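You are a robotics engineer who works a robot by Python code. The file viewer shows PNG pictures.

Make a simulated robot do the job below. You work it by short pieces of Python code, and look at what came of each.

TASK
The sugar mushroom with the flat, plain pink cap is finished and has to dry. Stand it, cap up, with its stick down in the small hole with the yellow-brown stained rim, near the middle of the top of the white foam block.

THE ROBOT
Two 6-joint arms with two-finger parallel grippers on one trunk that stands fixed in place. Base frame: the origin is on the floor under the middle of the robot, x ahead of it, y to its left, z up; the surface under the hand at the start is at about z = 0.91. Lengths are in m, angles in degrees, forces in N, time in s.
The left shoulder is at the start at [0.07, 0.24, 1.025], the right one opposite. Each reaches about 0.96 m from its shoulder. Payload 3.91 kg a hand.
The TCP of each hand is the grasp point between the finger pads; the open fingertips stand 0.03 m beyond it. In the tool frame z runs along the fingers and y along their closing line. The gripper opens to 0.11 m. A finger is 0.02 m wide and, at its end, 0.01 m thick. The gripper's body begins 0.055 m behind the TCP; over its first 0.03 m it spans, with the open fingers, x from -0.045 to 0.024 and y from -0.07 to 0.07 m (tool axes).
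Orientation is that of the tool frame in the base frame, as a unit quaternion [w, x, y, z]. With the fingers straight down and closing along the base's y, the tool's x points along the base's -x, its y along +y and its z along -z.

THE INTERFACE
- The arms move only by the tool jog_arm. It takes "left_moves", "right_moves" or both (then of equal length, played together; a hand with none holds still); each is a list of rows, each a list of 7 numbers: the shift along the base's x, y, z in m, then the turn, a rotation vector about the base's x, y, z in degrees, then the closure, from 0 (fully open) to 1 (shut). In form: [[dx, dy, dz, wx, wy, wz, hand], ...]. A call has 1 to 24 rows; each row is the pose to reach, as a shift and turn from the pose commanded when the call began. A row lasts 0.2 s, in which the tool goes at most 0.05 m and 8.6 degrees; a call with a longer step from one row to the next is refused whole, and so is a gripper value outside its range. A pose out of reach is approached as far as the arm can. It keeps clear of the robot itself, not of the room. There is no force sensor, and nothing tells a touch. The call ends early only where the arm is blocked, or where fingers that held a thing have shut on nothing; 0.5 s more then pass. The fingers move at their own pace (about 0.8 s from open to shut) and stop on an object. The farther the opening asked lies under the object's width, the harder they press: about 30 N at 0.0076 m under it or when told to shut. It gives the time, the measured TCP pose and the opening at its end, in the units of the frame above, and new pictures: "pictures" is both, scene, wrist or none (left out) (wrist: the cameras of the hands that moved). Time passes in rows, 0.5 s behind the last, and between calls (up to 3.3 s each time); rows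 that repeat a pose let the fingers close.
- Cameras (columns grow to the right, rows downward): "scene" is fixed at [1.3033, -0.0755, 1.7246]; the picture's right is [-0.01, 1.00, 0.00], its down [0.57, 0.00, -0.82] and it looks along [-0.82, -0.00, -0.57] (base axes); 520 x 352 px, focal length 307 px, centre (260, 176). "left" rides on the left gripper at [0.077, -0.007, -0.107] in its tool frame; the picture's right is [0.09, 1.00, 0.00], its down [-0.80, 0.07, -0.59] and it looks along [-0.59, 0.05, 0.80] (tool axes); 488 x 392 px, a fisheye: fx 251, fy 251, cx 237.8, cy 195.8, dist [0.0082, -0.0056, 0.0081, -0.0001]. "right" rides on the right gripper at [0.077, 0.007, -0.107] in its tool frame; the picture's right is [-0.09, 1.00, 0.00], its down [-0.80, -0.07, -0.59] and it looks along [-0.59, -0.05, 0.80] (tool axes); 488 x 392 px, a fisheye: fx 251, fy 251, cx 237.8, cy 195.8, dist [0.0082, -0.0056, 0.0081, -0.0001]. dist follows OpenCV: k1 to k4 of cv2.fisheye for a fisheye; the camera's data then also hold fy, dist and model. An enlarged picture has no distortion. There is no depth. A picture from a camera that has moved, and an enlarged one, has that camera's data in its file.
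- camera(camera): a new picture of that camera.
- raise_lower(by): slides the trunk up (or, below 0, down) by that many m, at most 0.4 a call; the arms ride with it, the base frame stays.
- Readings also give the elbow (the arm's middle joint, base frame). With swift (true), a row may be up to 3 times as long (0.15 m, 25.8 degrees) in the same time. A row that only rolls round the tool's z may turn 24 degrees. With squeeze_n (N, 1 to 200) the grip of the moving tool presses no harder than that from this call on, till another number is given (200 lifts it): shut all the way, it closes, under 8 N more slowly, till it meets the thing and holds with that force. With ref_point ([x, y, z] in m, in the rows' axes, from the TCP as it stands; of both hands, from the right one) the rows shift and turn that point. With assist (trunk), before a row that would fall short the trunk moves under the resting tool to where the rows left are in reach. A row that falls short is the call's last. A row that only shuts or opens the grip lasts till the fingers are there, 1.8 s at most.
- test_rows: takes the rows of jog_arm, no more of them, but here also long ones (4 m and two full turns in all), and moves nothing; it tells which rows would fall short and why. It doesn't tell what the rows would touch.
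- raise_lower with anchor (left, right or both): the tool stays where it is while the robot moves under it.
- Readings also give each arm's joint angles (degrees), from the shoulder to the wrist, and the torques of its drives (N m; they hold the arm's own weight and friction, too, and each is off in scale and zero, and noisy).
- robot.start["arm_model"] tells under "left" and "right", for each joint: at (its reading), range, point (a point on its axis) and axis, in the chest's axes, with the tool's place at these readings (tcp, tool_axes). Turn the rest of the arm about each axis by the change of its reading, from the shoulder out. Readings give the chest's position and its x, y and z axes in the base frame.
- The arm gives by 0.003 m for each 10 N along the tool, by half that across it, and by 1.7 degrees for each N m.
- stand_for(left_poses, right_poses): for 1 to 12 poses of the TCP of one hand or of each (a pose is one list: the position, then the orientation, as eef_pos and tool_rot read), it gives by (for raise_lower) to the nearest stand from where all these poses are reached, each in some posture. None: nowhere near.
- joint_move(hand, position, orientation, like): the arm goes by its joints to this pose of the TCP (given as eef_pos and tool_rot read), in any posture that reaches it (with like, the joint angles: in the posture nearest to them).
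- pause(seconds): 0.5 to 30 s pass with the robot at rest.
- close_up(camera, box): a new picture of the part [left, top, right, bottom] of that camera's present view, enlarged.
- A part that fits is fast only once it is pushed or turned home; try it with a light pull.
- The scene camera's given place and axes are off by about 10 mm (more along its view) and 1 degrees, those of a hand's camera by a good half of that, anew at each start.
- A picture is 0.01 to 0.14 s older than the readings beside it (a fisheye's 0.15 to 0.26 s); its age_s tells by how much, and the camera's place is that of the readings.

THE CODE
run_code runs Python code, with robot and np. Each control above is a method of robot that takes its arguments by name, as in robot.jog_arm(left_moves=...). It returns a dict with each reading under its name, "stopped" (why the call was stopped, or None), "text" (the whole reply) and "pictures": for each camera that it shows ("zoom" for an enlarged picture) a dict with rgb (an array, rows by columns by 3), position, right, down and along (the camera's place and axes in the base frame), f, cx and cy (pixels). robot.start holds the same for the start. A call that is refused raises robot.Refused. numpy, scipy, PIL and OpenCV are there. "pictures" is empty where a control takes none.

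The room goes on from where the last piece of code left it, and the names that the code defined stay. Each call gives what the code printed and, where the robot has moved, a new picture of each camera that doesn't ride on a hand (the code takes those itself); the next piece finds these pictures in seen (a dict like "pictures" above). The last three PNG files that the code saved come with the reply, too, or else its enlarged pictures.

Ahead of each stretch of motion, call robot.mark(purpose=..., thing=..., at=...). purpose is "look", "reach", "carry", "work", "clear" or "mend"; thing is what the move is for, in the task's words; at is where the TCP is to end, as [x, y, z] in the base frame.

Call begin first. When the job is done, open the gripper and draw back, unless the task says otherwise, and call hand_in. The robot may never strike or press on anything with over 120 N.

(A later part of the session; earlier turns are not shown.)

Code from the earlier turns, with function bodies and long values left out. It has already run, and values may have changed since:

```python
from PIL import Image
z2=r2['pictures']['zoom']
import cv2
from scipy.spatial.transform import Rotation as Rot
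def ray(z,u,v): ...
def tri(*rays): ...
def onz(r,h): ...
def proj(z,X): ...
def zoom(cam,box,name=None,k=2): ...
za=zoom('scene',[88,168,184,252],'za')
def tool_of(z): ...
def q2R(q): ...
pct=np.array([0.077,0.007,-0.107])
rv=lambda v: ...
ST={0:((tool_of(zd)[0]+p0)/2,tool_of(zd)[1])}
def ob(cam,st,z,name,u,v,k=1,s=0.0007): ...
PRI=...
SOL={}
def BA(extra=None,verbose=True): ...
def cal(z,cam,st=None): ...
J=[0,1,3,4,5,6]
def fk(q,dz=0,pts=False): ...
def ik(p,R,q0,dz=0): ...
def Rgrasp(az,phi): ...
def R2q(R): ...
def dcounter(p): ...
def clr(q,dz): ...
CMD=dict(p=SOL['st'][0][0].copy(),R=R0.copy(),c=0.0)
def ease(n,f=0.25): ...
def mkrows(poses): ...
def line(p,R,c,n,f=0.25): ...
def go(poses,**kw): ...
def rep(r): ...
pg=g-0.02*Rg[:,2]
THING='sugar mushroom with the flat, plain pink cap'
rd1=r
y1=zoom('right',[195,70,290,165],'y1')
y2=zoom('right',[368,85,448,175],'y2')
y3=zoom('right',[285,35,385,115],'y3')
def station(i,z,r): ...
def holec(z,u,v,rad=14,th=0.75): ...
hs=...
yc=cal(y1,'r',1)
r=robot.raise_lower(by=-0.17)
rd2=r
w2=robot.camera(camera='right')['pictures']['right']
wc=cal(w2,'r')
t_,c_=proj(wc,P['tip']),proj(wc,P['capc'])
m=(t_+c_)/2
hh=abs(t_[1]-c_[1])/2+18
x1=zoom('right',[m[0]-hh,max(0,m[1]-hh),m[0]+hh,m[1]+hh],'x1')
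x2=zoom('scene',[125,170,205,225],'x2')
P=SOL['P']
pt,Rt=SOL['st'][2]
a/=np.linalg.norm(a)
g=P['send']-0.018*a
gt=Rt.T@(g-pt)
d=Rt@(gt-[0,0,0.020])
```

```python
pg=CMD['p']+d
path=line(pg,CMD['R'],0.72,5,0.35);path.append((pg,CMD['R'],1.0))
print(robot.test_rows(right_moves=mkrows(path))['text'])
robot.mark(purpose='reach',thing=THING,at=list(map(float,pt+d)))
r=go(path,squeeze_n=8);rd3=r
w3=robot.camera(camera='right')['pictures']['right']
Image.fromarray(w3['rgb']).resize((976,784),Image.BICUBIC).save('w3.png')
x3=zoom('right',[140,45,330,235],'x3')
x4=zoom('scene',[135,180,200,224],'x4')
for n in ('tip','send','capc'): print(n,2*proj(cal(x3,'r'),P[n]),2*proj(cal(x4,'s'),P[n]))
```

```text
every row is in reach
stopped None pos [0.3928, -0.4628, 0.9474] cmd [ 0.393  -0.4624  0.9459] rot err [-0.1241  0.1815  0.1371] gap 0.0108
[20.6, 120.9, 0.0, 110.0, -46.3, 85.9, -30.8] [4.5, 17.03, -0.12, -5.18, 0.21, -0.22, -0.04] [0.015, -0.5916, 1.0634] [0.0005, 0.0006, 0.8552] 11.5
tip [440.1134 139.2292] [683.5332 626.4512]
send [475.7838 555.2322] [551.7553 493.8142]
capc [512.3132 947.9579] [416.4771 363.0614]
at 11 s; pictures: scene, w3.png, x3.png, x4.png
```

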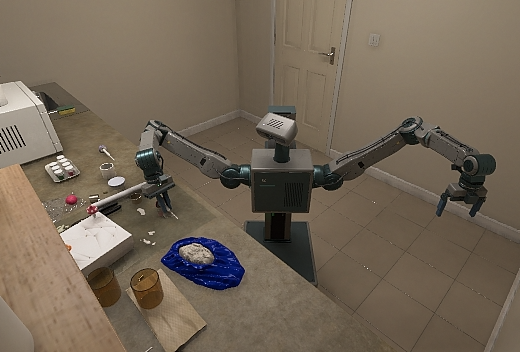

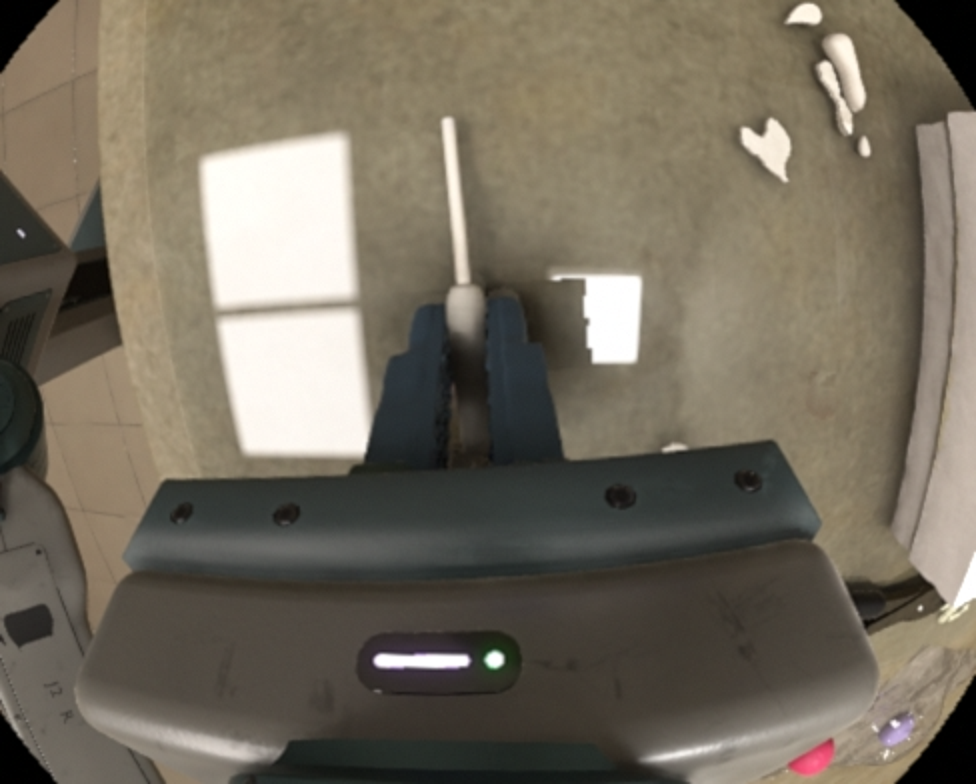

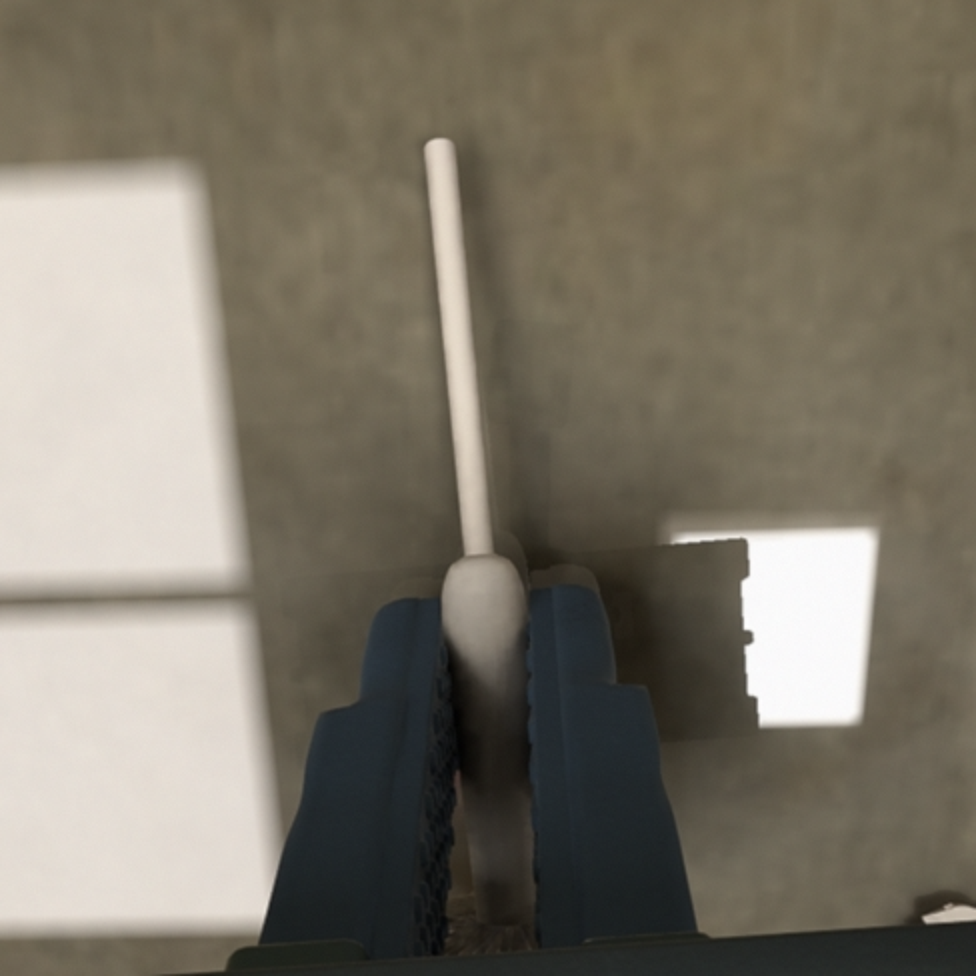

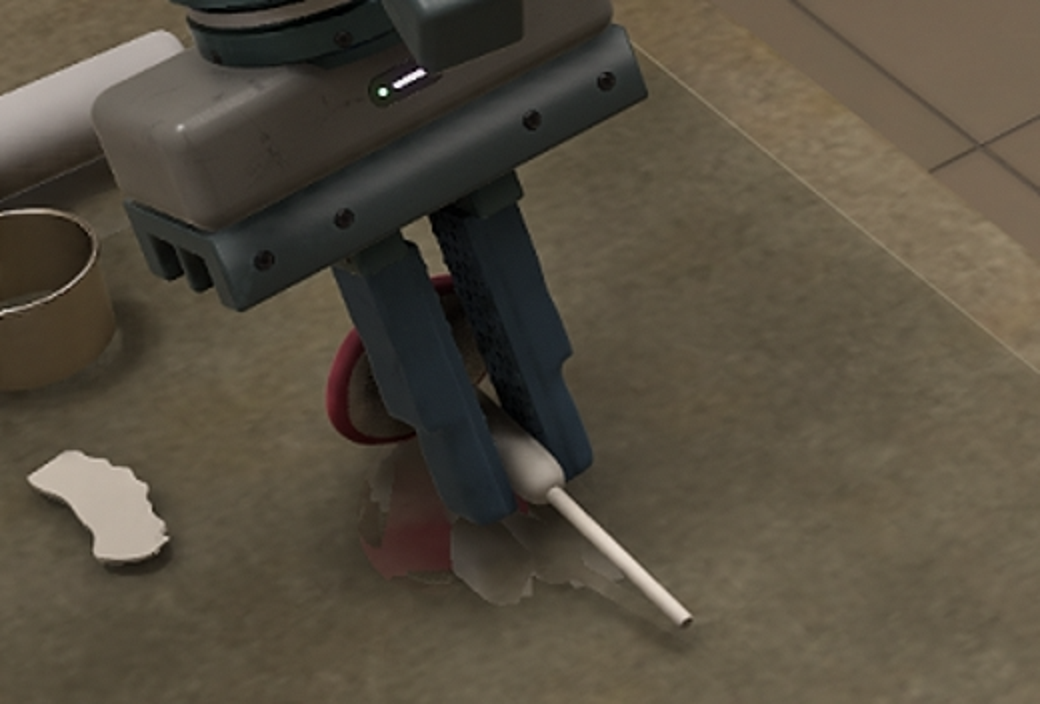

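```python
station(3,x3,rd3)
ob('r',3,x3,'T:tip3',439.5,141,2,.0003);ob('r',3,x3,'T:send3',479,555,2,.0004)
ob('s',3,x4,'T:tip3',686,623,2,.0005);ob('s',3,x4,'T:send3',553,492,2,.0007)
ob('r',3,w3,'scrap1',787,181,2,.001);ob('r',3,w3,'bead',864,146,2,.001)
BA(verbose=False);P=SOL['P'];print(P['T:tip3'],P['T:send3'],P['hY'],SOL['st'][3][0],CMD['p'])
CMD['p']=(SOL['st'][3][0]+SOL['st'][2][0]+d)/2
tipT=P['T:tip3'].copy();aT=tipT-P['T:send3'];aT/=np.linalg.norm(aT);th=np.degrees(np.arccos(aT[2]));print(aT,th)
hole=P['hY'].copy();H=hole[2]
zac=cal(za,'s');rb=onz(ray(zac,177/2,417/2),H);c1=onz(ray(zac,485/2,560/2),H);c2=onz(ray(zac,207/2,366/2),H);print(rb,c1,c2)
bu=(c2-c1)/np.linalg.norm(c2-c1);bn=np.array([-bu[1],bu[0],0]);bn*=np.sign((hole-c1)@bn)
def dblock(p):
    u,n,h=(p-c1)@bu,(p-c1)@bn,p[2]-H
    return np.linalg.norm([max(-u,u-0.2,0),max(-n,n-0.2,0),max(h,0)])
def dred(p): return np.hypot(max(np.linalg.norm((p-rb)[:2])-0.022,0),max(p[2]-H-0.058,0))
body=[np.array([x,y,z]) for x in (-0.024,0.024) for y in np.linspace(-0.07,0.07,8) for z in (-0.055,-0.11)]
gT=np.array([0,0,0.02]);g0=CMD['p']+CMD['R']@gT
AZ=-65
Ri=Rgrasp(AZ+180,-62.5);g3=hole+[0,0,0.012]-Ri@(tipT-gT)
B=[g0,g0+[0.0,0.0,0.13],g3+[-0.045,0.10,0.035],g3]
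path=[];q=np.array(rd3['right_joint angles'])[J]
for s in ease(22,0.25):
    gg=(1-s)**3*B[0]+3*s*(1-s)**2*B[1]+3*s*s*(1-s)*B[2]+s**3*B[3]
    u=np.clip((s-0.04)/0.96,0,1);u=0.7*u+0.3*u*u*(3-2*u)
    R=Rgrasp(48.5+(AZ+180-48.5)*u,16+(-62.5-16)*u);p=gg-R@gT;path.append((p,R,1.0))
    q,e=ik(p,R,q,-0.17);t=p+R@tipT;c=p+R@pct
    print(q.round(0),e.round(4),'tip',t.round(3),round(dblock(t),3),round(dred(t),3),'cam',round(c[2],3),round(dblock(c),3),'body',round(min(dblock(p+R@b) for b in body),3),round(min(dred(p+R@b) for b in body),3),min(clr(q,-0.17)))
print(max(np.degrees(Rot.from_matrix(path[i+1][1]@path[i][1].T).magnitude()) for i in range(len(path)-1)))
print(robot.test_rows(right_moves=mkrows(path))['text'])
```

```text
[ 0.0635 -0.0007  0.0509] [ 0.0171 -0.0002  0.0264] [ 0.5903 -0.665   0.9728] [ 0.3924 -0.4628  0.9466] [ 0.393  -0.4624  0.9459]
[ 0.8846 -0.009   0.4663] 62.205122650038724
[ 0.5026 -0.6763  0.9728] [ 0.5822 -0.5162  0.9728] [ 0.4704 -0.6783  0.9728]
[ 20. 121. 110. -46.  86. -31.] 0.0 tip [ 0.442 -0.406  0.918] 0.178 0.255 cam 1.074 0.201 body 0.122 0.137 0.126
[ 20. 123. 109. -45.  85. -32.] 0.0 tip [ 0.442 -0.406  0.924] 0.178 0.255 cam 1.08 0.204 body 0.123 0.138 0.131
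[ 19. 125. 107. -43.  85. -34.] 0.0 tip [ 0.442 -0.407  0.934] 0.178 0.254 cam 1.09 0.209 body 0.126 0.138 0.142
[ 16. 130. 105. -40.  86. -39.] 0.0 tip [ 0.442 -0.407  0.945] 0.177 0.254 cam 1.101 0.214 body 0.128 0.136 0.158
[ 12. 135. 101. -37.  87. -46.] 0.0 tip [ 0.444 -0.409  0.957] 0.175 0.252 cam 1.114 0.219 body 0.13 0.134 0.172
[  8. 140.  97. -35.  90. -53.] 0.0 tip [ 0.447 -0.414  0.969] 0.17 0.246 cam 1.128 0.224 body 0.134 0.133 0.182
[  5. 144.  93. -35.  92. -60.] 0.0 tip [ 0.452 -0.422  0.979] 0.161 0.238 cam 1.137 0.227 body 0.138 0.136 0.188
[  1. 148.  89. -37.  94. -67.] 0.0 tip [ 0.458 -0.432  0.988] 0.151 0.226 cam 1.144 0.227 body 0.144 0.141 0.191
[ -2. 151.  86. -39.  95. -73.] 0.0 tip [ 0.465 -0.445  0.994] 0.138 0.213 cam 1.147 0.226 body 0.147 0.148 0.192
[ -5. 153.  83. -43.  95. -80.] 0.0 tip [ 0.474 -0.46   0.999] 0.123 0.196 cam 1.147 0.222 body 0.147 0.156 0.192
[ -7. 154.  81. -47.  94. -85.] 0.0 tip [ 0.485 -0.478  1.002] 0.106 0.177 cam 1.144 0.216 body 0.147 0.163 0.192
[ -8. 155.  80. -51.  91. -90.] 0.0 tip [ 0.496 -0.497  1.004] 0.087 0.157 cam 1.138 0.207 body 0.146 0.165 0.191
[-10. 156.  79. -56.  88. -94.] 0.0 tip [ 0.508 -0.519  1.004] 0.067 0.136 cam 1.13 0.194 body 0.143 0.162 0.19
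[-10. 156.  80. -62.  84. -96.] 0.0 tip [ 0.522 -0.542  1.004] 0.047 0.114 cam 1.12 0.179 body 0.14 0.154 0.188
[-11. 155.  81. -68.  80. -98.] 0.0 tip [ 0.536 -0.565  1.002] 0.031 0.094 cam 1.108 0.162 body 0.134 0.143 0.186
[-11. 154.  82. -74.  75. -99.] 0.0 tip [ 0.55  -0.589  1.   ] 0.027 0.077 cam 1.094 0.143 body 0.127 0.126 0.183
[-11. 152.  83. -81.  71. -98.] 0.0 tip [ 0.563 -0.613  0.997] 0.024 0.066 cam 1.08 0.124 body 0.119 0.102 0.178
[-11. 150.  84. -87.  67. -98.] 0.0 tip [ 0.574 -0.632  0.993] 0.02 0.062 cam 1.068 0.108 body 0.111 0.082 0.174
[-11. 148.  85. -91.  65. -97.] 0.0 tip [ 0.581 -0.647  0.99 ] 0.017 0.062 cam 1.058 0.095 body 0.105 0.067 0.17
[-11. 147.  85. -94.  63. -97.] 0.0 tip [ 0.587 -0.657  0.987] 0.014 0.064 cam 1.051 0.086 body 0.1 0.056 0.167
[-11. 146.  86. -96.  62. -96.] 0.0 tip [ 0.589 -0.663  0.985] 0.013 0.066 cam 1.047 0.081 body 0.097 0.05 0.165
[-11. 146.  86. -97.  62. -96.] 0.0 tip [ 0.59  -0.665  0.985] 0.012 0.066 cam 1.046 0.079 body 0.096 0.048 0.164
7.442298423924926
right hand would fall short: row 8, 9, 10, 11, 12, 13, 14, 15, 16, 17, 18, 19, 20, 21, 22 (row 8: joint 2 at its end (1 is at the shoulder); short by 0.007 m and 2.0 degrees; another posture of the arm reaches the last pose; with assist the robot looks for a place from which the rows are in reach)
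at 11 s; pictures: scene
```

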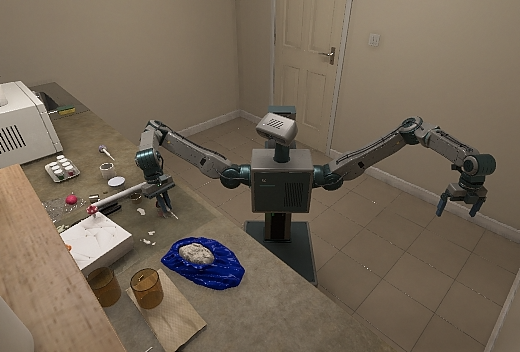

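```python
def plan(lift,AZ,show=True,n=20,base=None):
    g0=(CMD['p']+[0,0,lift] if base is None else base)+CMD['R']@gT;dz=-0.17+lift
    Ri=Rgrasp(AZ+180,-62.5);g3=hole+[0,0,0.012]-Ri@(tipT-gT)
    B=[g0,g0+[0.04,-0.08,0.02],g3+[-0.04,0.05,0.015],g3]
    path=[];q=np.array(rd3['right_joint angles'])[J];Q=[]
    for s in ease(n,0.25):
        gg=(1-s)**3*B[0]+3*s*(1-s)**2*B[1]+3*s*s*(1-s)*B[2]+s**3*B[3]
        R=Rgrasp(48.5+(AZ+180-48.5)*s**1.4,16+(-62.5-16)*(1-(1-s)**1.3));p=gg-R@gT;path.append((p,R,1.0))
        q,e=ik(p,R,q,dz);t=p+R@tipT;c=p+R@pct;Q.append(q)
        if show: print(q.round(0),e.round(4),'tip',t.round(3),round(dblock(t),3),round(dred(t),3),'cam',round(c[2],3),round(dblock(c),3),'body',round(min(dblock(p+R@b) for b in body),3),round(min(dred(p+R@b) for b in body),3),min(clr(q,dz)))
    p=p-[0,0,0.06];q,e=ik(p,R,q,dz);c=p+R@pct
    print(lift,AZ,'max',np.max(Q,0).round(0),'inserted',q.round(0),e.round(4),'cam',round(c[2],3),round(dblock(c),3),'body',round(min(dblock(p+R@b) for b in body),3),round(min(dred(p+R@b) for b in body),3),min(clr(q,dz)),max(np.degrees(Rot.from_matrix(path[i+1][1]@path[i][1].T).magnitude()) for i in range(len(path)-1)))
    return path
for lift in (0.10,0.12):
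    for AZ in (-58,-63,-68): plan(lift,AZ,False)
path=plan(0.11,-63)
```

```text
0.1 -58 max [ 20. 149. 109. -44.  90. -32.] inserted [ -14.  131.  101. -121.   61.  -80.] 0.0 cam 0.986 0.042 body 0.036 0.018 0.18 7.611924711619816
0.1 -63 max [ 20. 149. 109. -44.  90. -32.] inserted [ -17.  135.  100. -118.   63.  -76.] 0.0 cam 0.986 0.036 body 0.036 0.021 0.18 7.347268866393411
0.1 -68 max [ 20. 150. 109. -44.  90. -32.] inserted [ -20.  138.   98. -114.   65.  -73.] 0.0 cam 0.986 0.03 body 0.036 0.024 0.18 7.135241315978988
0.12 -58 max [ 20. 148. 109. -45.  89. -32.] inserted [ -16.  130.  102. -124.   61.  -77.] 0.0 cam 0.986 0.042 body 0.036 0.018 0.18 7.611924711619816
0.12 -63 max [ 20. 149. 109. -45.  90. -32.] inserted [ -19.  134.  101. -120.   63.  -73.] 0.0 cam 0.986 0.036 body 0.036 0.021 0.18 7.347268866393411
0.12 -68 max [ 20. 149. 109. -45.  90. -32.] inserted [ -21.  137.   99. -117.   65.  -70.] 0.0 cam 0.986 0.03 body 0.036 0.024 0.18 7.135241315978988
[ 20. 122. 109. -46.  86. -32.] 0.0 tip [ 0.442 -0.408  1.026] 0.185 0.253 cam 1.181 0.271 body 0.178 0.156 0.205
[ 17. 124. 108. -46.  86. -34.] 0.0 tip [ 0.444 -0.413  1.024] 0.18 0.248 cam 1.181 0.267 body 0.177 0.154 0.21
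[ 14. 127. 106. -45.  86. -37.] 0.0 tip [ 0.447 -0.421  1.022] 0.172 0.24 cam 1.18 0.261 body 0.174 0.149 0.217
[ 10. 131. 104. -45.  87. -41.] 0.0 tip [ 0.452 -0.432  1.019] 0.162 0.228 cam 1.178 0.253 body 0.17 0.143 0.222
[  5. 135. 100. -45.  88. -47.] 0.0 tip [ 0.458 -0.447  1.016] 0.148 0.212 cam 1.174 0.241 body 0.166 0.137 0.226
[  0. 139.  97. -47.  89. -53.] 0.0 tip [ 0.466 -0.464  1.012] 0.132 0.194 cam 1.167 0.228 body 0.159 0.134 0.228
[ -4. 142.  94. -49.  90. -58.] 0.0 tip [ 0.474 -0.481  1.009] 0.115 0.175 cam 1.16 0.216 body 0.153 0.133 0.229
[ -8. 145.  92. -53.  90. -63.] 0.0 tip [ 0.483 -0.499  1.006] 0.097 0.156 cam 1.151 0.203 body 0.148 0.135 0.229
[-11. 147.  90. -57.  89. -67.] 0.0 tip [ 0.493 -0.517  1.003] 0.079 0.137 cam 1.141 0.19 body 0.143 0.138 0.229
[-13. 148.  89. -61.  87. -71.] 0.0 tip [ 0.504 -0.536  1.001] 0.06 0.118 cam 1.13 0.177 body 0.139 0.14 0.228
[-15. 149.  89. -67.  85. -74.] 0.0 tip [ 0.515 -0.555  0.999] 0.042 0.1 cam 1.119 0.163 body 0.135 0.139 0.227
[-16. 149.  89. -72.  82. -76.] 0.0 tip [ 0.527 -0.574  0.997] 0.027 0.083 cam 1.107 0.149 body 0.13 0.134 0.226
[-17. 149.  90. -79.  78. -78.] 0.0 tip [ 0.539 -0.593  0.995] 0.022 0.069 cam 1.095 0.135 body 0.124 0.127 0.225
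[-17. 147.  91. -86.  75. -79.] 0.0 tip [ 0.551 -0.611  0.993] 0.02 0.059 cam 1.083 0.121 body 0.118 0.112 0.223
[-17. 146.  93. -93.  71. -79.] 0.0 tip [ 0.563 -0.628  0.991] 0.018 0.055 cam 1.071 0.108 body 0.111 0.093 0.221
[ -16.  143.   95. -100.   68.  -80.] 0.0 tip [ 0.574 -0.643  0.989] 0.016 0.057 cam 1.061 0.097 body 0.106 0.076 0.219
[ -15.  141.   96. -106.   66.  -80.] 0.0 tip [ 0.582 -0.653  0.987] 0.015 0.06 cam 1.053 0.089 body 0.101 0.062 0.216
[ -15.  139.   96. -109.   64.  -81.] 0.0 tip [ 0.587 -0.66   0.986] 0.013 0.064 cam 1.049 0.084 body 0.098 0.053 0.214
[ -14.  138.   97. -111.   63.  -82.] 0.0 tip [ 0.589 -0.664  0.985] 0.012 0.066 cam 1.046 0.081 body 0.096 0.048 0.213
[ -14.  138.   97. -112.   62.  -82.] 0.0 tip [ 0.59  -0.665  0.985] 0.012 0.066 cam 1.046 0.08 body 0.096 0.046 0.212
0.11 -63 max [ 20. 149. 109. -45.  90. -32.] inserted [ -18.  134.  100. -119.   63.  -75.] 0.0 cam 0.986 0.036 body 0.036 0.021 0.18 7.347268866393411
at 11 s; pictures: none, as the robot has not moved
```

```python
import itertools
def plan(lift,AZ,ey,ep,b1,b2,show=True,n=20,base=None):
    g0=(CMD['p']+[0,0,lift] if base is None else base)+CMD['R']@gT;dz=-0.17+lift
    Ri=Rgrasp(AZ+180,-62.5);g3=hole+[0,0,0.012]-Ri@(tipT-gT)
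    B=[g0,g0+b1,g3+b2,g3]
    path=[];q=np.array(rd3['right_joint angles'])[J];Q=[];M=[]
    for s in ease(n,0.25):
        gg=(1-s)**3*B[0]+3*s*(1-s)**2*B[1]+3*s*s*(1-s)*B[2]+s**3*B[3]
        R=Rgrasp(48.5+(AZ+180-48.5)*(s+ey*s*(1-s)),16+(-62.5-16)*(s+ep*s*(1-s)));p=gg-R@gT;path.append((p,R,1.0))
        q,e=ik(p,R,q,dz);t=p+R@tipT;c=p+R@pct;Q.append(q)
        M.append([dblock(t),min(dred(t),dred(gg)-0.015),min(dblock(p+R@b) for b in body),min(dred(p+R@b) for b in body)])
        if show: print(q.round(0),e.round(4),'tip',t.round(3),np.array(M[-1]).round(3),'cam',round(c[2],3),round(dblock(c),3),min(clr(q,dz)))
    print(lift,AZ,ey,ep,b1,b2,'j2max',np.max(Q,0).round(1)[1],np.min(M,0).round(3),round(n/20*max(np.degrees(Rot.from_matrix(path[i+1][1]@path[i][1].T).magnitude()) for i in range(len(path)-1)),1))
    return path
for ey,ep,(b1,b2) in itertools.product((-0.8,-0.3),(-0.7,0,0.7),(([0.04,-0.08,0.0],[-0.04,0.05,0.01]),([0.02,-0.13,0.0],[-0.05,0.04,0.01]))):
    plan(0.11,-60,ey,ep,b1,b2,False,12)
```

```text
0.11 -60 -0.8 -0.7 [0.04, -0.08, 0.0] [-0.04, 0.05, 0.01] j2max 145.8 [0.012 0.04  0.096 0.044] 10.0
0.11 -60 -0.8 -0.7 [0.02, -0.13, 0.0] [-0.05, 0.04, 0.01] j2max 144.0 [0.012 0.028 0.096 0.044] 10.0
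0.11 -60 -0.8 0 [0.04, -0.08, 0.0] [-0.04, 0.05, 0.01] j2max 147.8 [0.012 0.04  0.096 0.044] 8.6
0.11 -60 -0.8 0 [0.02, -0.13, 0.0] [-0.05, 0.04, 0.01] j2max 145.7 [0.012 0.028 0.096 0.044] 8.6
0.11 -60 -0.8 0.7 [0.04, -0.08, 0.0] [-0.04, 0.05, 0.01] j2max 150.6 [0.012 0.04  0.096 0.044] 7.7
0.11 -60 -0.8 0.7 [0.02, -0.13, 0.0] [-0.05, 0.04, 0.01] j2max 147.6 [0.012 0.028 0.096 0.044] 7.7
0.11 -60 -0.3 -0.7 [0.04, -0.08, 0.0] [-0.04, 0.05, 0.01] j2max 144.5 [0.012 0.04  0.096 0.044] 9.1
0.11 -60 -0.3 -0.7 [0.02, -0.13, 0.0] [-0.05, 0.04, 0.01] j2max 142.6 [0.012 0.028 0.096 0.044] 9.1
0.11 -60 -0.3 0 [0.04, -0.08, 0.0] [-0.04, 0.05, 0.01] j2max 146.1 [0.012 0.04  0.096 0.044] 7.6
0.11 -60 -0.3 0 [0.02, -0.13, 0.0] [-0.05, 0.04, 0.01] j2max 143.9 [0.012 0.028 0.096 0.044] 7.6
0.11 -60 -0.3 0.7 [0.04, -0.08, 0.0] [-0.04, 0.05, 0.01] j2max 148.9 [0.012 0.04  0.096 0.044] 8.3
0.11 -60 -0.3 0.7 [0.02, -0.13, 0.0] [-0.05, 0.04, 0.01] j2max 145.7 [0.012 0.028 0.096 0.044] 8.3
at 11 s; pictures: none, as the robot has not moved
```

```python
args=(0.11,-60,0.2,-0.4,[0.03,-0.12,0.0],[-0.045,0.05,0.012])
path=plan(*args)
```

```text
[ 20. 121. 109. -46.  86. -32.] 0.0 tip [ 0.442 -0.408  1.026] [0.185 0.203 0.177 0.155] cam 1.181 0.271 0.203
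[ 19. 122. 108. -46.  87. -35.] 0.0 tip [ 0.442 -0.414  1.025] [0.181 0.196 0.173 0.149] cam 1.181 0.267 0.204
[ 17. 123. 106. -46.  88. -40.] 0.0 tip [ 0.443 -0.423  1.023] [0.175 0.184 0.167 0.14 ] cam 1.18 0.262 0.206
[ 14. 124. 103. -46.  89. -46.] 0.0 tip [ 0.445 -0.436  1.02 ] [0.165 0.168 0.159 0.129] cam 1.178 0.254 0.21
[ 10. 127.  99. -46.  90. -55.] 0.0 tip [ 0.448 -0.453  1.018] [0.153 0.148 0.153 0.119] cam 1.176 0.246 0.213
[  5. 130.  96. -47.  90. -63.] 0.0 tip [ 0.454 -0.47   1.015] [0.138 0.127 0.149 0.112] cam 1.173 0.236 0.216
[  1. 133.  93. -48.  90. -71.] 0.0 tip [ 0.461 -0.487  1.012] [0.123 0.106 0.149 0.11 ] cam 1.17 0.228 0.219
[ -2. 135.  90. -50.  89. -78.] 0.0 tip [ 0.469 -0.503  1.01 ] [0.107 0.087 0.148 0.112] cam 1.166 0.219 0.22
[ -5. 137.  88. -53.  87. -84.] 0.0 tip [ 0.479 -0.519  1.007] [0.09  0.07  0.146 0.116] cam 1.16 0.21 0.221
[ -8. 139.  87. -56.  85. -89.] 0.0 tip [ 0.49  -0.536  1.005] [0.072 0.055 0.144 0.117] cam 1.153 0.201 0.222
[-10. 141.  86. -60.  82. -92.] 0.0 tip [ 0.501 -0.552  1.002] [0.055 0.043 0.142 0.117] cam 1.145 0.19 0.222
[-11. 142.  86. -64.  79. -95.] 0.0 tip [ 0.514 -0.569  1.   ] [0.037 0.036 0.139 0.115] cam 1.135 0.179 0.222
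[-12. 142.  87. -70.  75. -96.] 0.0 tip [ 0.527 -0.586  0.997] [0.025 0.034 0.135 0.112] cam 1.123 0.165 0.222
[-12. 142.  89. -77.  71. -96.] 0.0 tip [ 0.541 -0.603  0.994] [0.021 0.036 0.129 0.102] cam 1.109 0.151 0.221
[-13. 142.  91. -85.  67. -94.] 0.0 tip [ 0.555 -0.621  0.992] [0.019 0.04  0.121 0.087] cam 1.093 0.134 0.22
[-13. 140.  93. -94.  64. -91.] 0.0 tip [ 0.568 -0.636  0.989] [0.016 0.046 0.113 0.072] cam 1.078 0.117 0.218
[ -12.  139.   95. -102.   62.  -88.] 0.0 tip [ 0.578 -0.649  0.987] [0.014 0.051 0.106 0.06 ] cam 1.064 0.102 0.216
[ -12.  137.   97. -108.   61.  -86.] 0.0 tip [ 0.585 -0.658  0.986] [0.013 0.054 0.101 0.051] cam 1.054 0.091 0.213
[ -12.  136.   97. -112.   61.  -85.] 0.0 tip [ 0.589 -0.663  0.985] [0.012 0.056 0.097 0.045] cam 1.048 0.084 0.212
[ -12.  136.   98. -114.   61.  -84.] 0.0 tip [ 0.59  -0.665  0.985] [0.012 0.057 0.096 0.044] cam 1.046 0.082 0.211
0.11 -60 0.2 -0.4 [0.03, -0.12, 0.0] [-0.045, 0.05, 0.012] j2max 142.4 [0.012 0.034 0.096 0.044] 7.7
at 11 s; pictures: none, as the robot has not moved
```

```python
pend=path[-1][0]-[0,0,0.055]
robot.mark(purpose='carry',thing=THING,at=list(map(float,pend)))
r=robot.raise_lower(by=0.11);CMD['p']=CMD['p']+[0,0,0.11];rep(r);rd4=r
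x5=zoom('right',[140,45,330,235],'x5')
x6=zoom('scene',[127,160,192,204],'x6')
pt,Rt=tool_of(x5)
for n in ('T:tip3','T:send3'): print(n,2*proj(cal(x5,'r'),pt+Rt@P[n]),2*proj(cal(x6,'s'),pt+Rt@P[n]))
path=plan(*args,show=False,base=CMD['p'])
print(robot.test_rows(right_moves=mkrows(path))['text'])
```

```text
stopped None pos [0.3926, -0.462, 1.0555] cmd [ 0.3926 -0.4626  1.0574] rot err [-0.1097  0.1881  0.0337] gap 0.0107
[20.6, 120.7, 0.0, 110.1, -46.5, 85.9, -30.6] [5.64, 18.23, 0.18, -4.91, 0.29, -0.22, -0.06] [0.0157, -0.5918, 1.1691] [0.001, -0.0004, 0.9642] 13.3
T:tip3 [439.334  140.9439] [740.5273 583.8251]
T:send3 [478.6821 554.8763] [601.5485 452.5234]
0.11 -60 0.2 -0.4 [0.03, -0.12, 0.0] [-0.045, 0.05, 0.012] j2max 142.4 [0.012 0.034 0.096 0.044] 7.7
every row is in reach
at 13 s; pictures: scene, x5.png, x6.png
```

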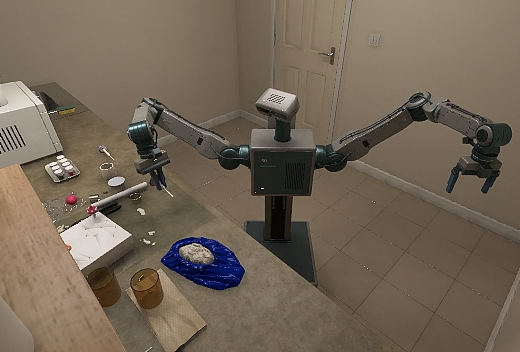

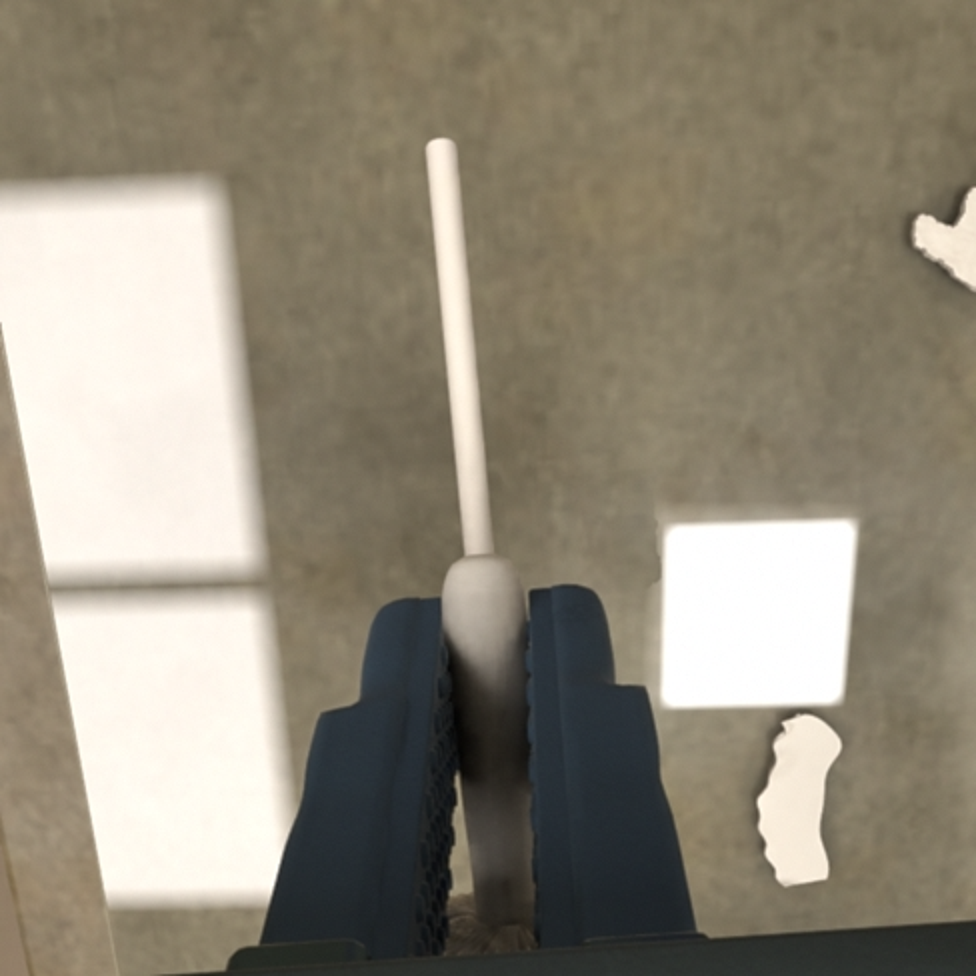

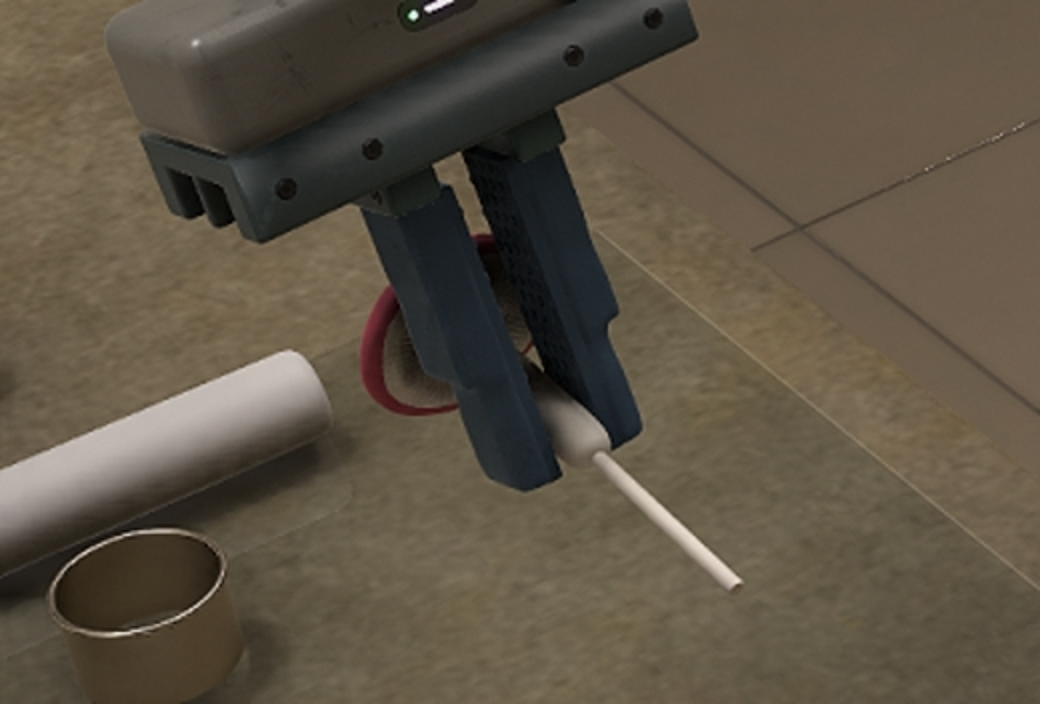

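```python
robot.mark(purpose='carry',thing=THING,at=list(map(float,pend)))
r=go(path);rd5=r
w5=robot.camera(camera='right')['pictures']['right']
Image.fromarray(w5['rgb']).resize((976,784),Image.BICUBIC).save('w5.png')
v1=zoom('right',[180,5,265,90],'v1')
v2=zoom('scene',[45,190,131,248],'v2')
pt,Rt=tool_of(v1)
for n in ('T:tip3','T:send3'): print(n,2*proj(cal(v1,'r'),pt+Rt@P[n]),2*proj(cal(v2,'s'),pt+Rt@P[n]))
for n in hs: print(n,2*proj(cal(v1,'r'),P[n]),2*proj(cal(v2,'s'),P[n]))
```

```text
stopped None pos [0.5828, -0.6515, 1.0644] cmd [ 0.5829 -0.651   1.0646] rot err [-0.0491 -0.1485 -0.2082] gap 0.0107
[-11.9, 135.7, 0.0, 98.1, -113.7, 61.1, -83.8] [13.52, 16.85, -0.13, -5.89, -0.78, 0.2, 0.05] [0.1534, -0.5241, 1.2513] [0.0034, -0.0008, 0.9651] 17.8
T:tip3 [522.1249 682.4874] [490.7103 532.6952]
T:send3 [ 591.3867 1411.1044] [426.793  391.4129]
hY [497.893 545.181] [498.002  557.4506]
hA [657.991  329.1907] [593.6873 557.1211]
hB [ 51.0459 593.8228] [493.9721 479.4361]
hC [35.0224 92.0923] [679.387  458.6581]
hD [-830.2449 -215.7267] [747.8735 376.1029]
hE [  188.4063 -1240.0346] [850.0354 450.4116]
hF [1595.2313 -932.9591] [825.9655 557.5101]
at 18 s; pictures: scene, w5.png, v1.png, v2.png
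```

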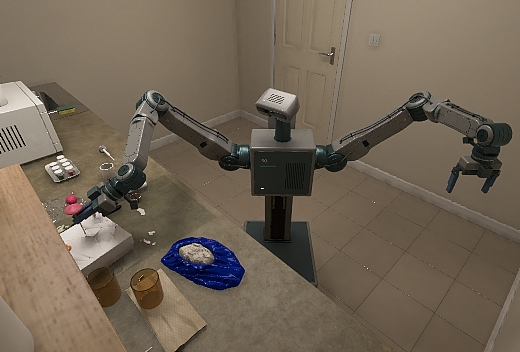

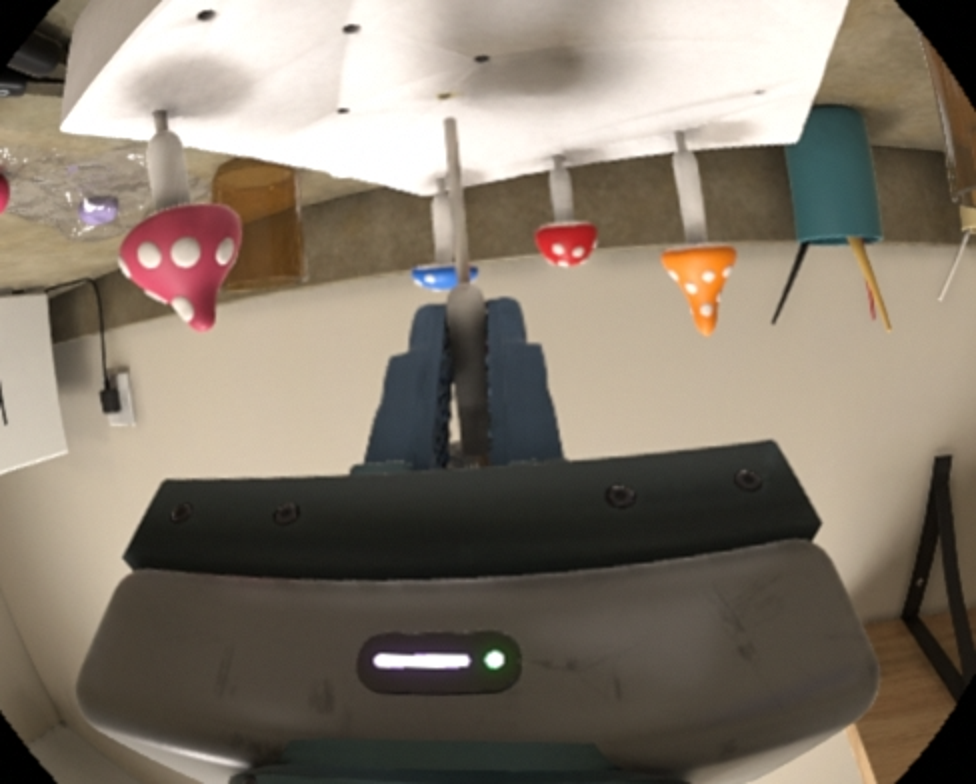

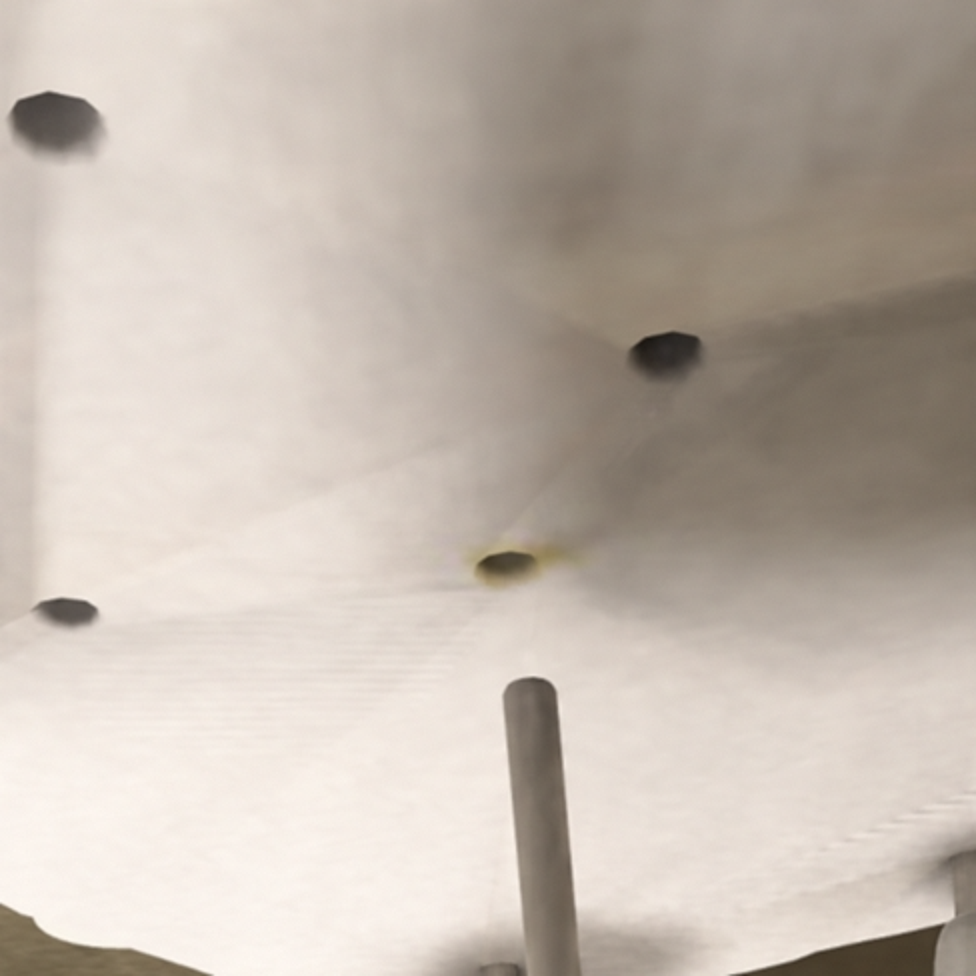

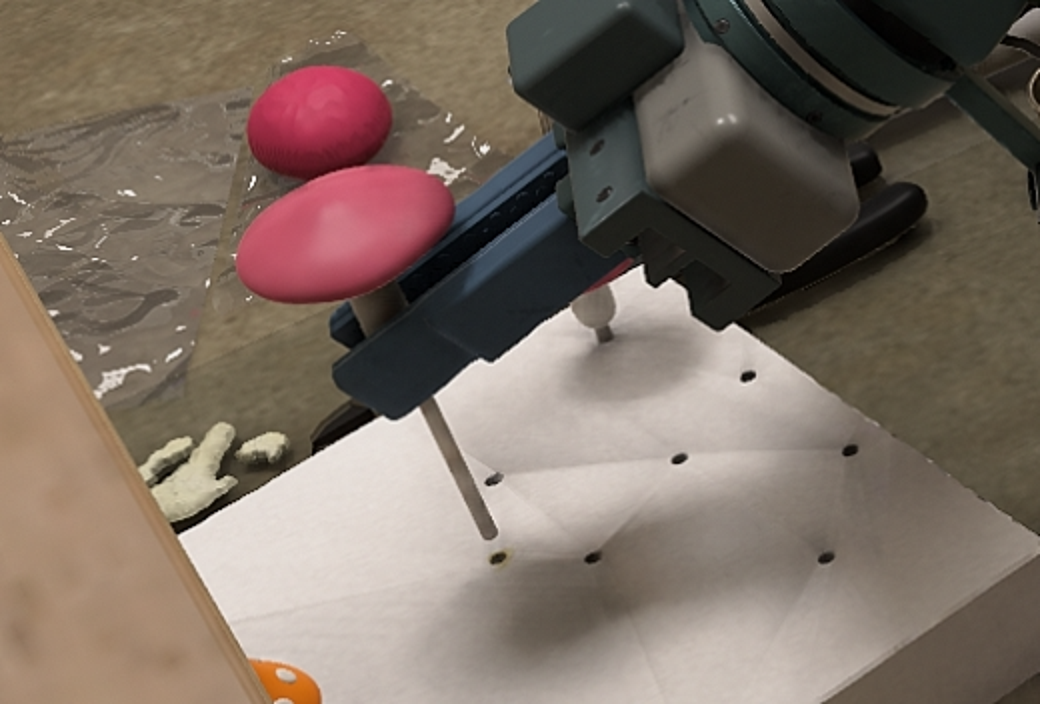

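```python
def zavg(cam,box,name,n=3):
    zs=[zoom(cam,box) for _ in range(n)];z=dict(zs[0]);z['rgb']=np.mean([q['rgb'] for q in zs],0).astype(np.uint8)
    h,w=z['rgb'].shape[:2];Image.fromarray(z['rgb']).resize((w*2,h*2),Image.BICUBIC).save(name+'.png');return z
SB=[68,220,100,242]
v3=zavg('scene',SB,'v3')
v4=zavg('right',[205,34,243,72],'v4')
v5=zoom('right',[90,0,260,150],'v5')
```

```text
at 18 s; pictures: v3.png, v4.png, v5.png
```

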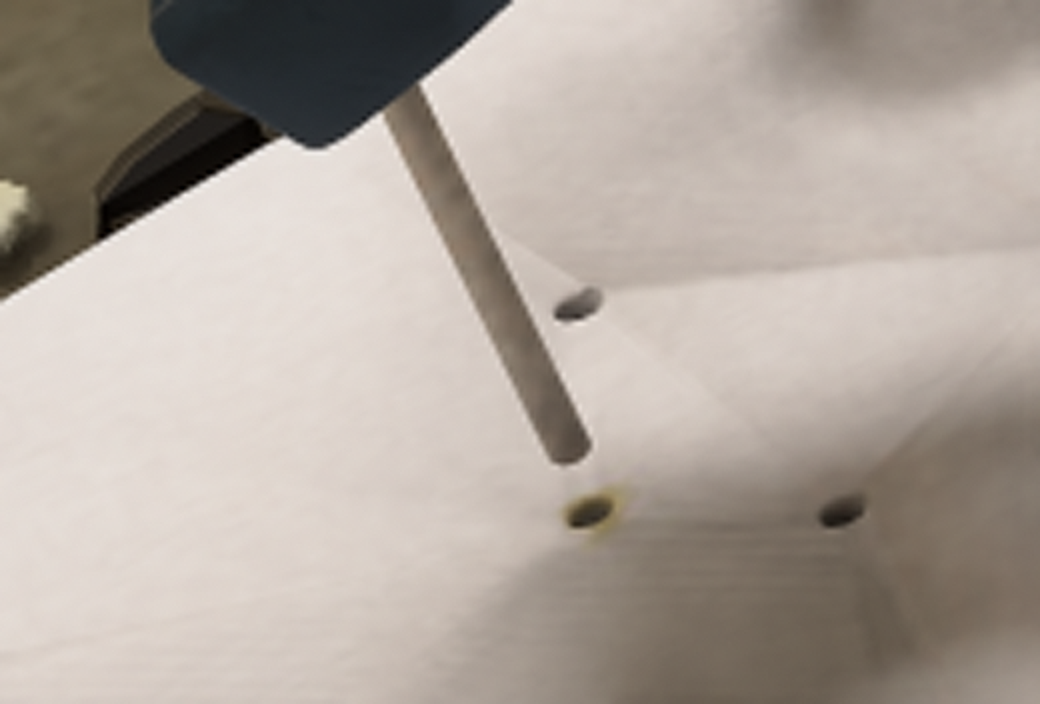

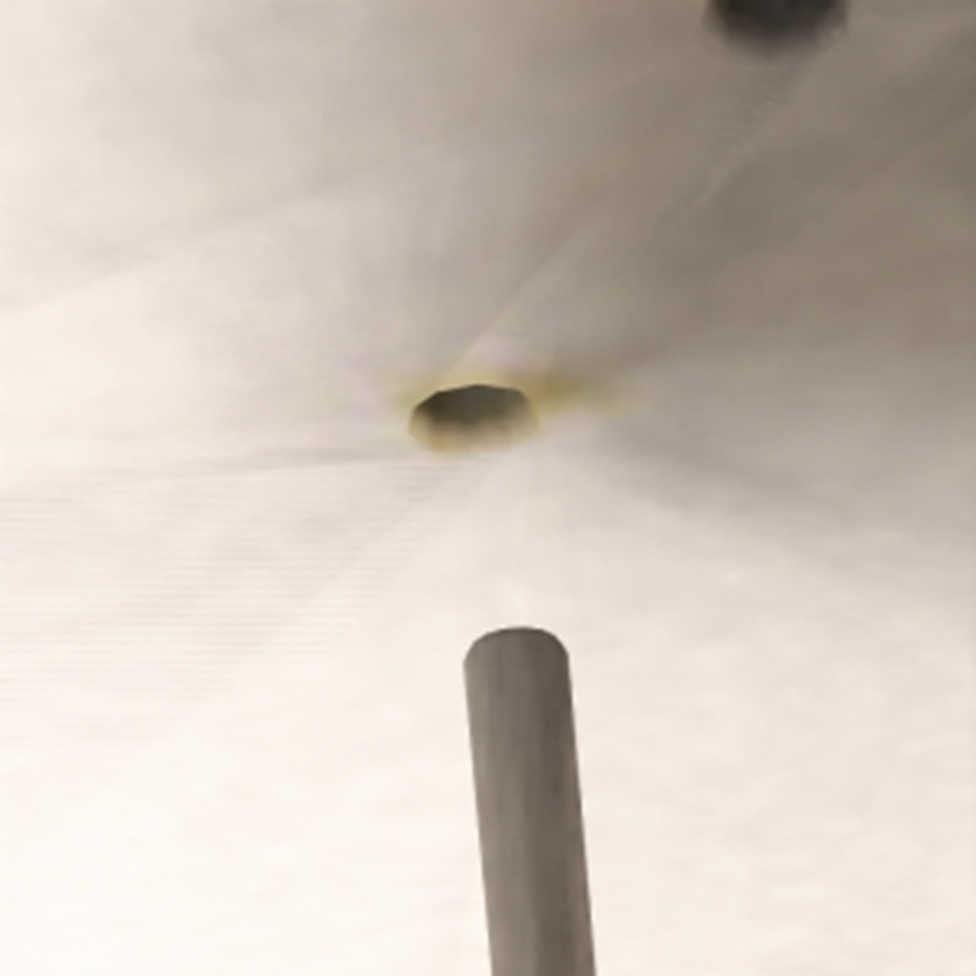

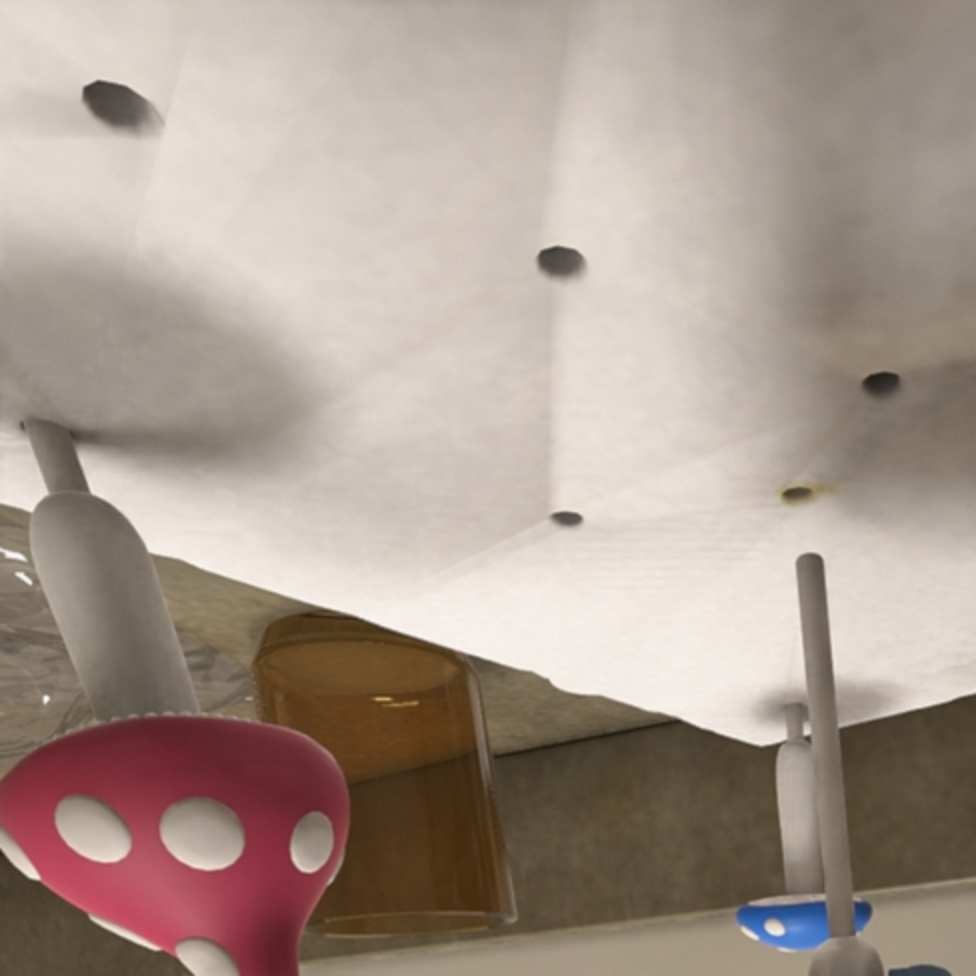

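```python
station(5,v1,rd5)
ob('r',5,v4,'hY',474,419,2,.0002);ob('r',5,v1,'hA',667,356,2,.0002);ob('r',5,v1,'hB',67,613,2,.0002);ob('r',5,v1,'hC',58,127,2,.0002);ob('r',5,v5,'hD',122,107,2,.0002)
ob('s',5,v3,'hY',590.5,511.5,2,.0002)
ob('r',5,v4,'T:tip5',516.5,652,2,.0002);ob('s',5,v3,'T:tip5',570,450,2,.0002)
BA(verbose=False);P=SOL['P'];pt,Rt=SOL['st'][5];print(pt,CMD['p'],P['T:tip5'],P['T:tip3'],P['hY'],np.degrees(Rot.from_matrix(Rt@CMD['R'].T).as_rotvec()))
print([P[n][2].round(4) for n in hs])
c3,c4,c5=cal(v3,'s'),cal(v4,'r',5),cal(v5,'r',5)
hh=tri(ray(c3,590.5/2,511.5/2),ray(c4,474/2,419/2));tt=tri(ray(c3,570/2,450/2),ray(c4,516.5/2,652/2));print(hh,tt,1000*(hh[0]-tt[0]))
def stickline(z,p1,p2,hw):
    G=cv2.GaussianBlur(z['rgb'].astype(np.float32).mean(2),(0,0),0.8);pts=[];ws=[]
    for v in range(int(min(p1[1],p2[1])),int(max(p1[1],p2[1]))):
        u=int(p1[0]+(p2[0]-p1[0])*(v-p1[1])/(p2[1]-p1[1]));gr=np.diff(G[v,u-hw:u+hw+1])
        def pk(g):
            i=int(np.clip(np.argmax(g),1,len(g)-2));return i+0.5*(g[i-1]-g[i+1])/(g[i-1]-2*g[i]+g[i+1])+1+u-hw
        l,rr=pk(-gr),pk(gr);pts.append(((l+rr)/2,v+0.5));ws.append(rr-l)
    pts=np.array(pts);k=np.polyfit(pts[:,1],pts[:,0],1);print('line',k,np.std(pts[:,0]-np.polyval(k,pts[:,1])),np.median(ws))
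    n=np.cross(ray(z,np.polyval(k,p1[1]),p1[1])[1],ray(z,np.polyval(k,p2[1]),p2[1])[1]);return n/np.linalg.norm(n),k
n1,k1=stickline(c3,(209,65),(275,205),18);n2,k2=stickline(c5,(405,285),(410,340),12)
ax=np.cross(n1,n2);ax/=np.linalg.norm(ax)*-np.sign(ax[2]);print('axis',ax,np.degrees(np.arccos(-ax[2])), 2*np.polyval(k1,225))
def overlay(z,items,name,k=4,crop=None):
    im=cv2.resize(z['rgb'],None,fx=k,fy=k,interpolation=cv2.INTER_CUBIC)
    for c,rad,col in items:
        pts=np.array([k*proj(z,c+rad*np.array([np.cos(t),np.sin(t),0]))-0.5 for t in np.linspace(0,2*np.pi,40)])
        cv2.polylines(im,[(pts*16).astype(np.int32)],True,col,1,cv2.LINE_AA,4)
    m=(k*proj(z,np.mean([i[0] for i in items],0))).astype(int);h=crop or 350
    Image.fromarray(im[max(0,m[1]-h):m[1]+h,max(0,m[0]-h):m[0]+h]).save(name+'.png')
it=[(hh[0],0.0023,(255,0,0)),(tt[0],0.0019,(0,0,255))]
overlay(c3,it,'o1',8);overlay(c4,it,'o2',4)
```

```text
[ 0.5826 -0.6498  1.0629] [ 0.5829 -0.651   1.0646] [ 0.0631 -0.0002  0.0516] [ 0.0638 -0.0005  0.0505] [ 0.5906 -0.6655  0.9741] [ 0.014  -0.0986 -0.1768]
[np.float64(0.9741), np.float64(0.974), np.float64(0.9742), np.float64(0.974), np.float64(0.974), np.float64(0.974), np.float64(0.9739)]
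(array([ 0.5906, -0.6655,  0.9742]), [0.0001, 0.0001]) (array([ 0.5908, -0.6643,  0.9831]), [0.0001, 0.0001]) [-0.2202 -1.1164 -8.919 ]
line [  0.4831 176.2912] 0.1153670129756113 25.507881
line [  0.0881 380.0733] 0.03551745074711622 13.893585
axis [-0.0034  0.0082 -1.    ] 0.5093698351977806 569.9973552200275
at 18 s; pictures: o1.png, o2.png
```

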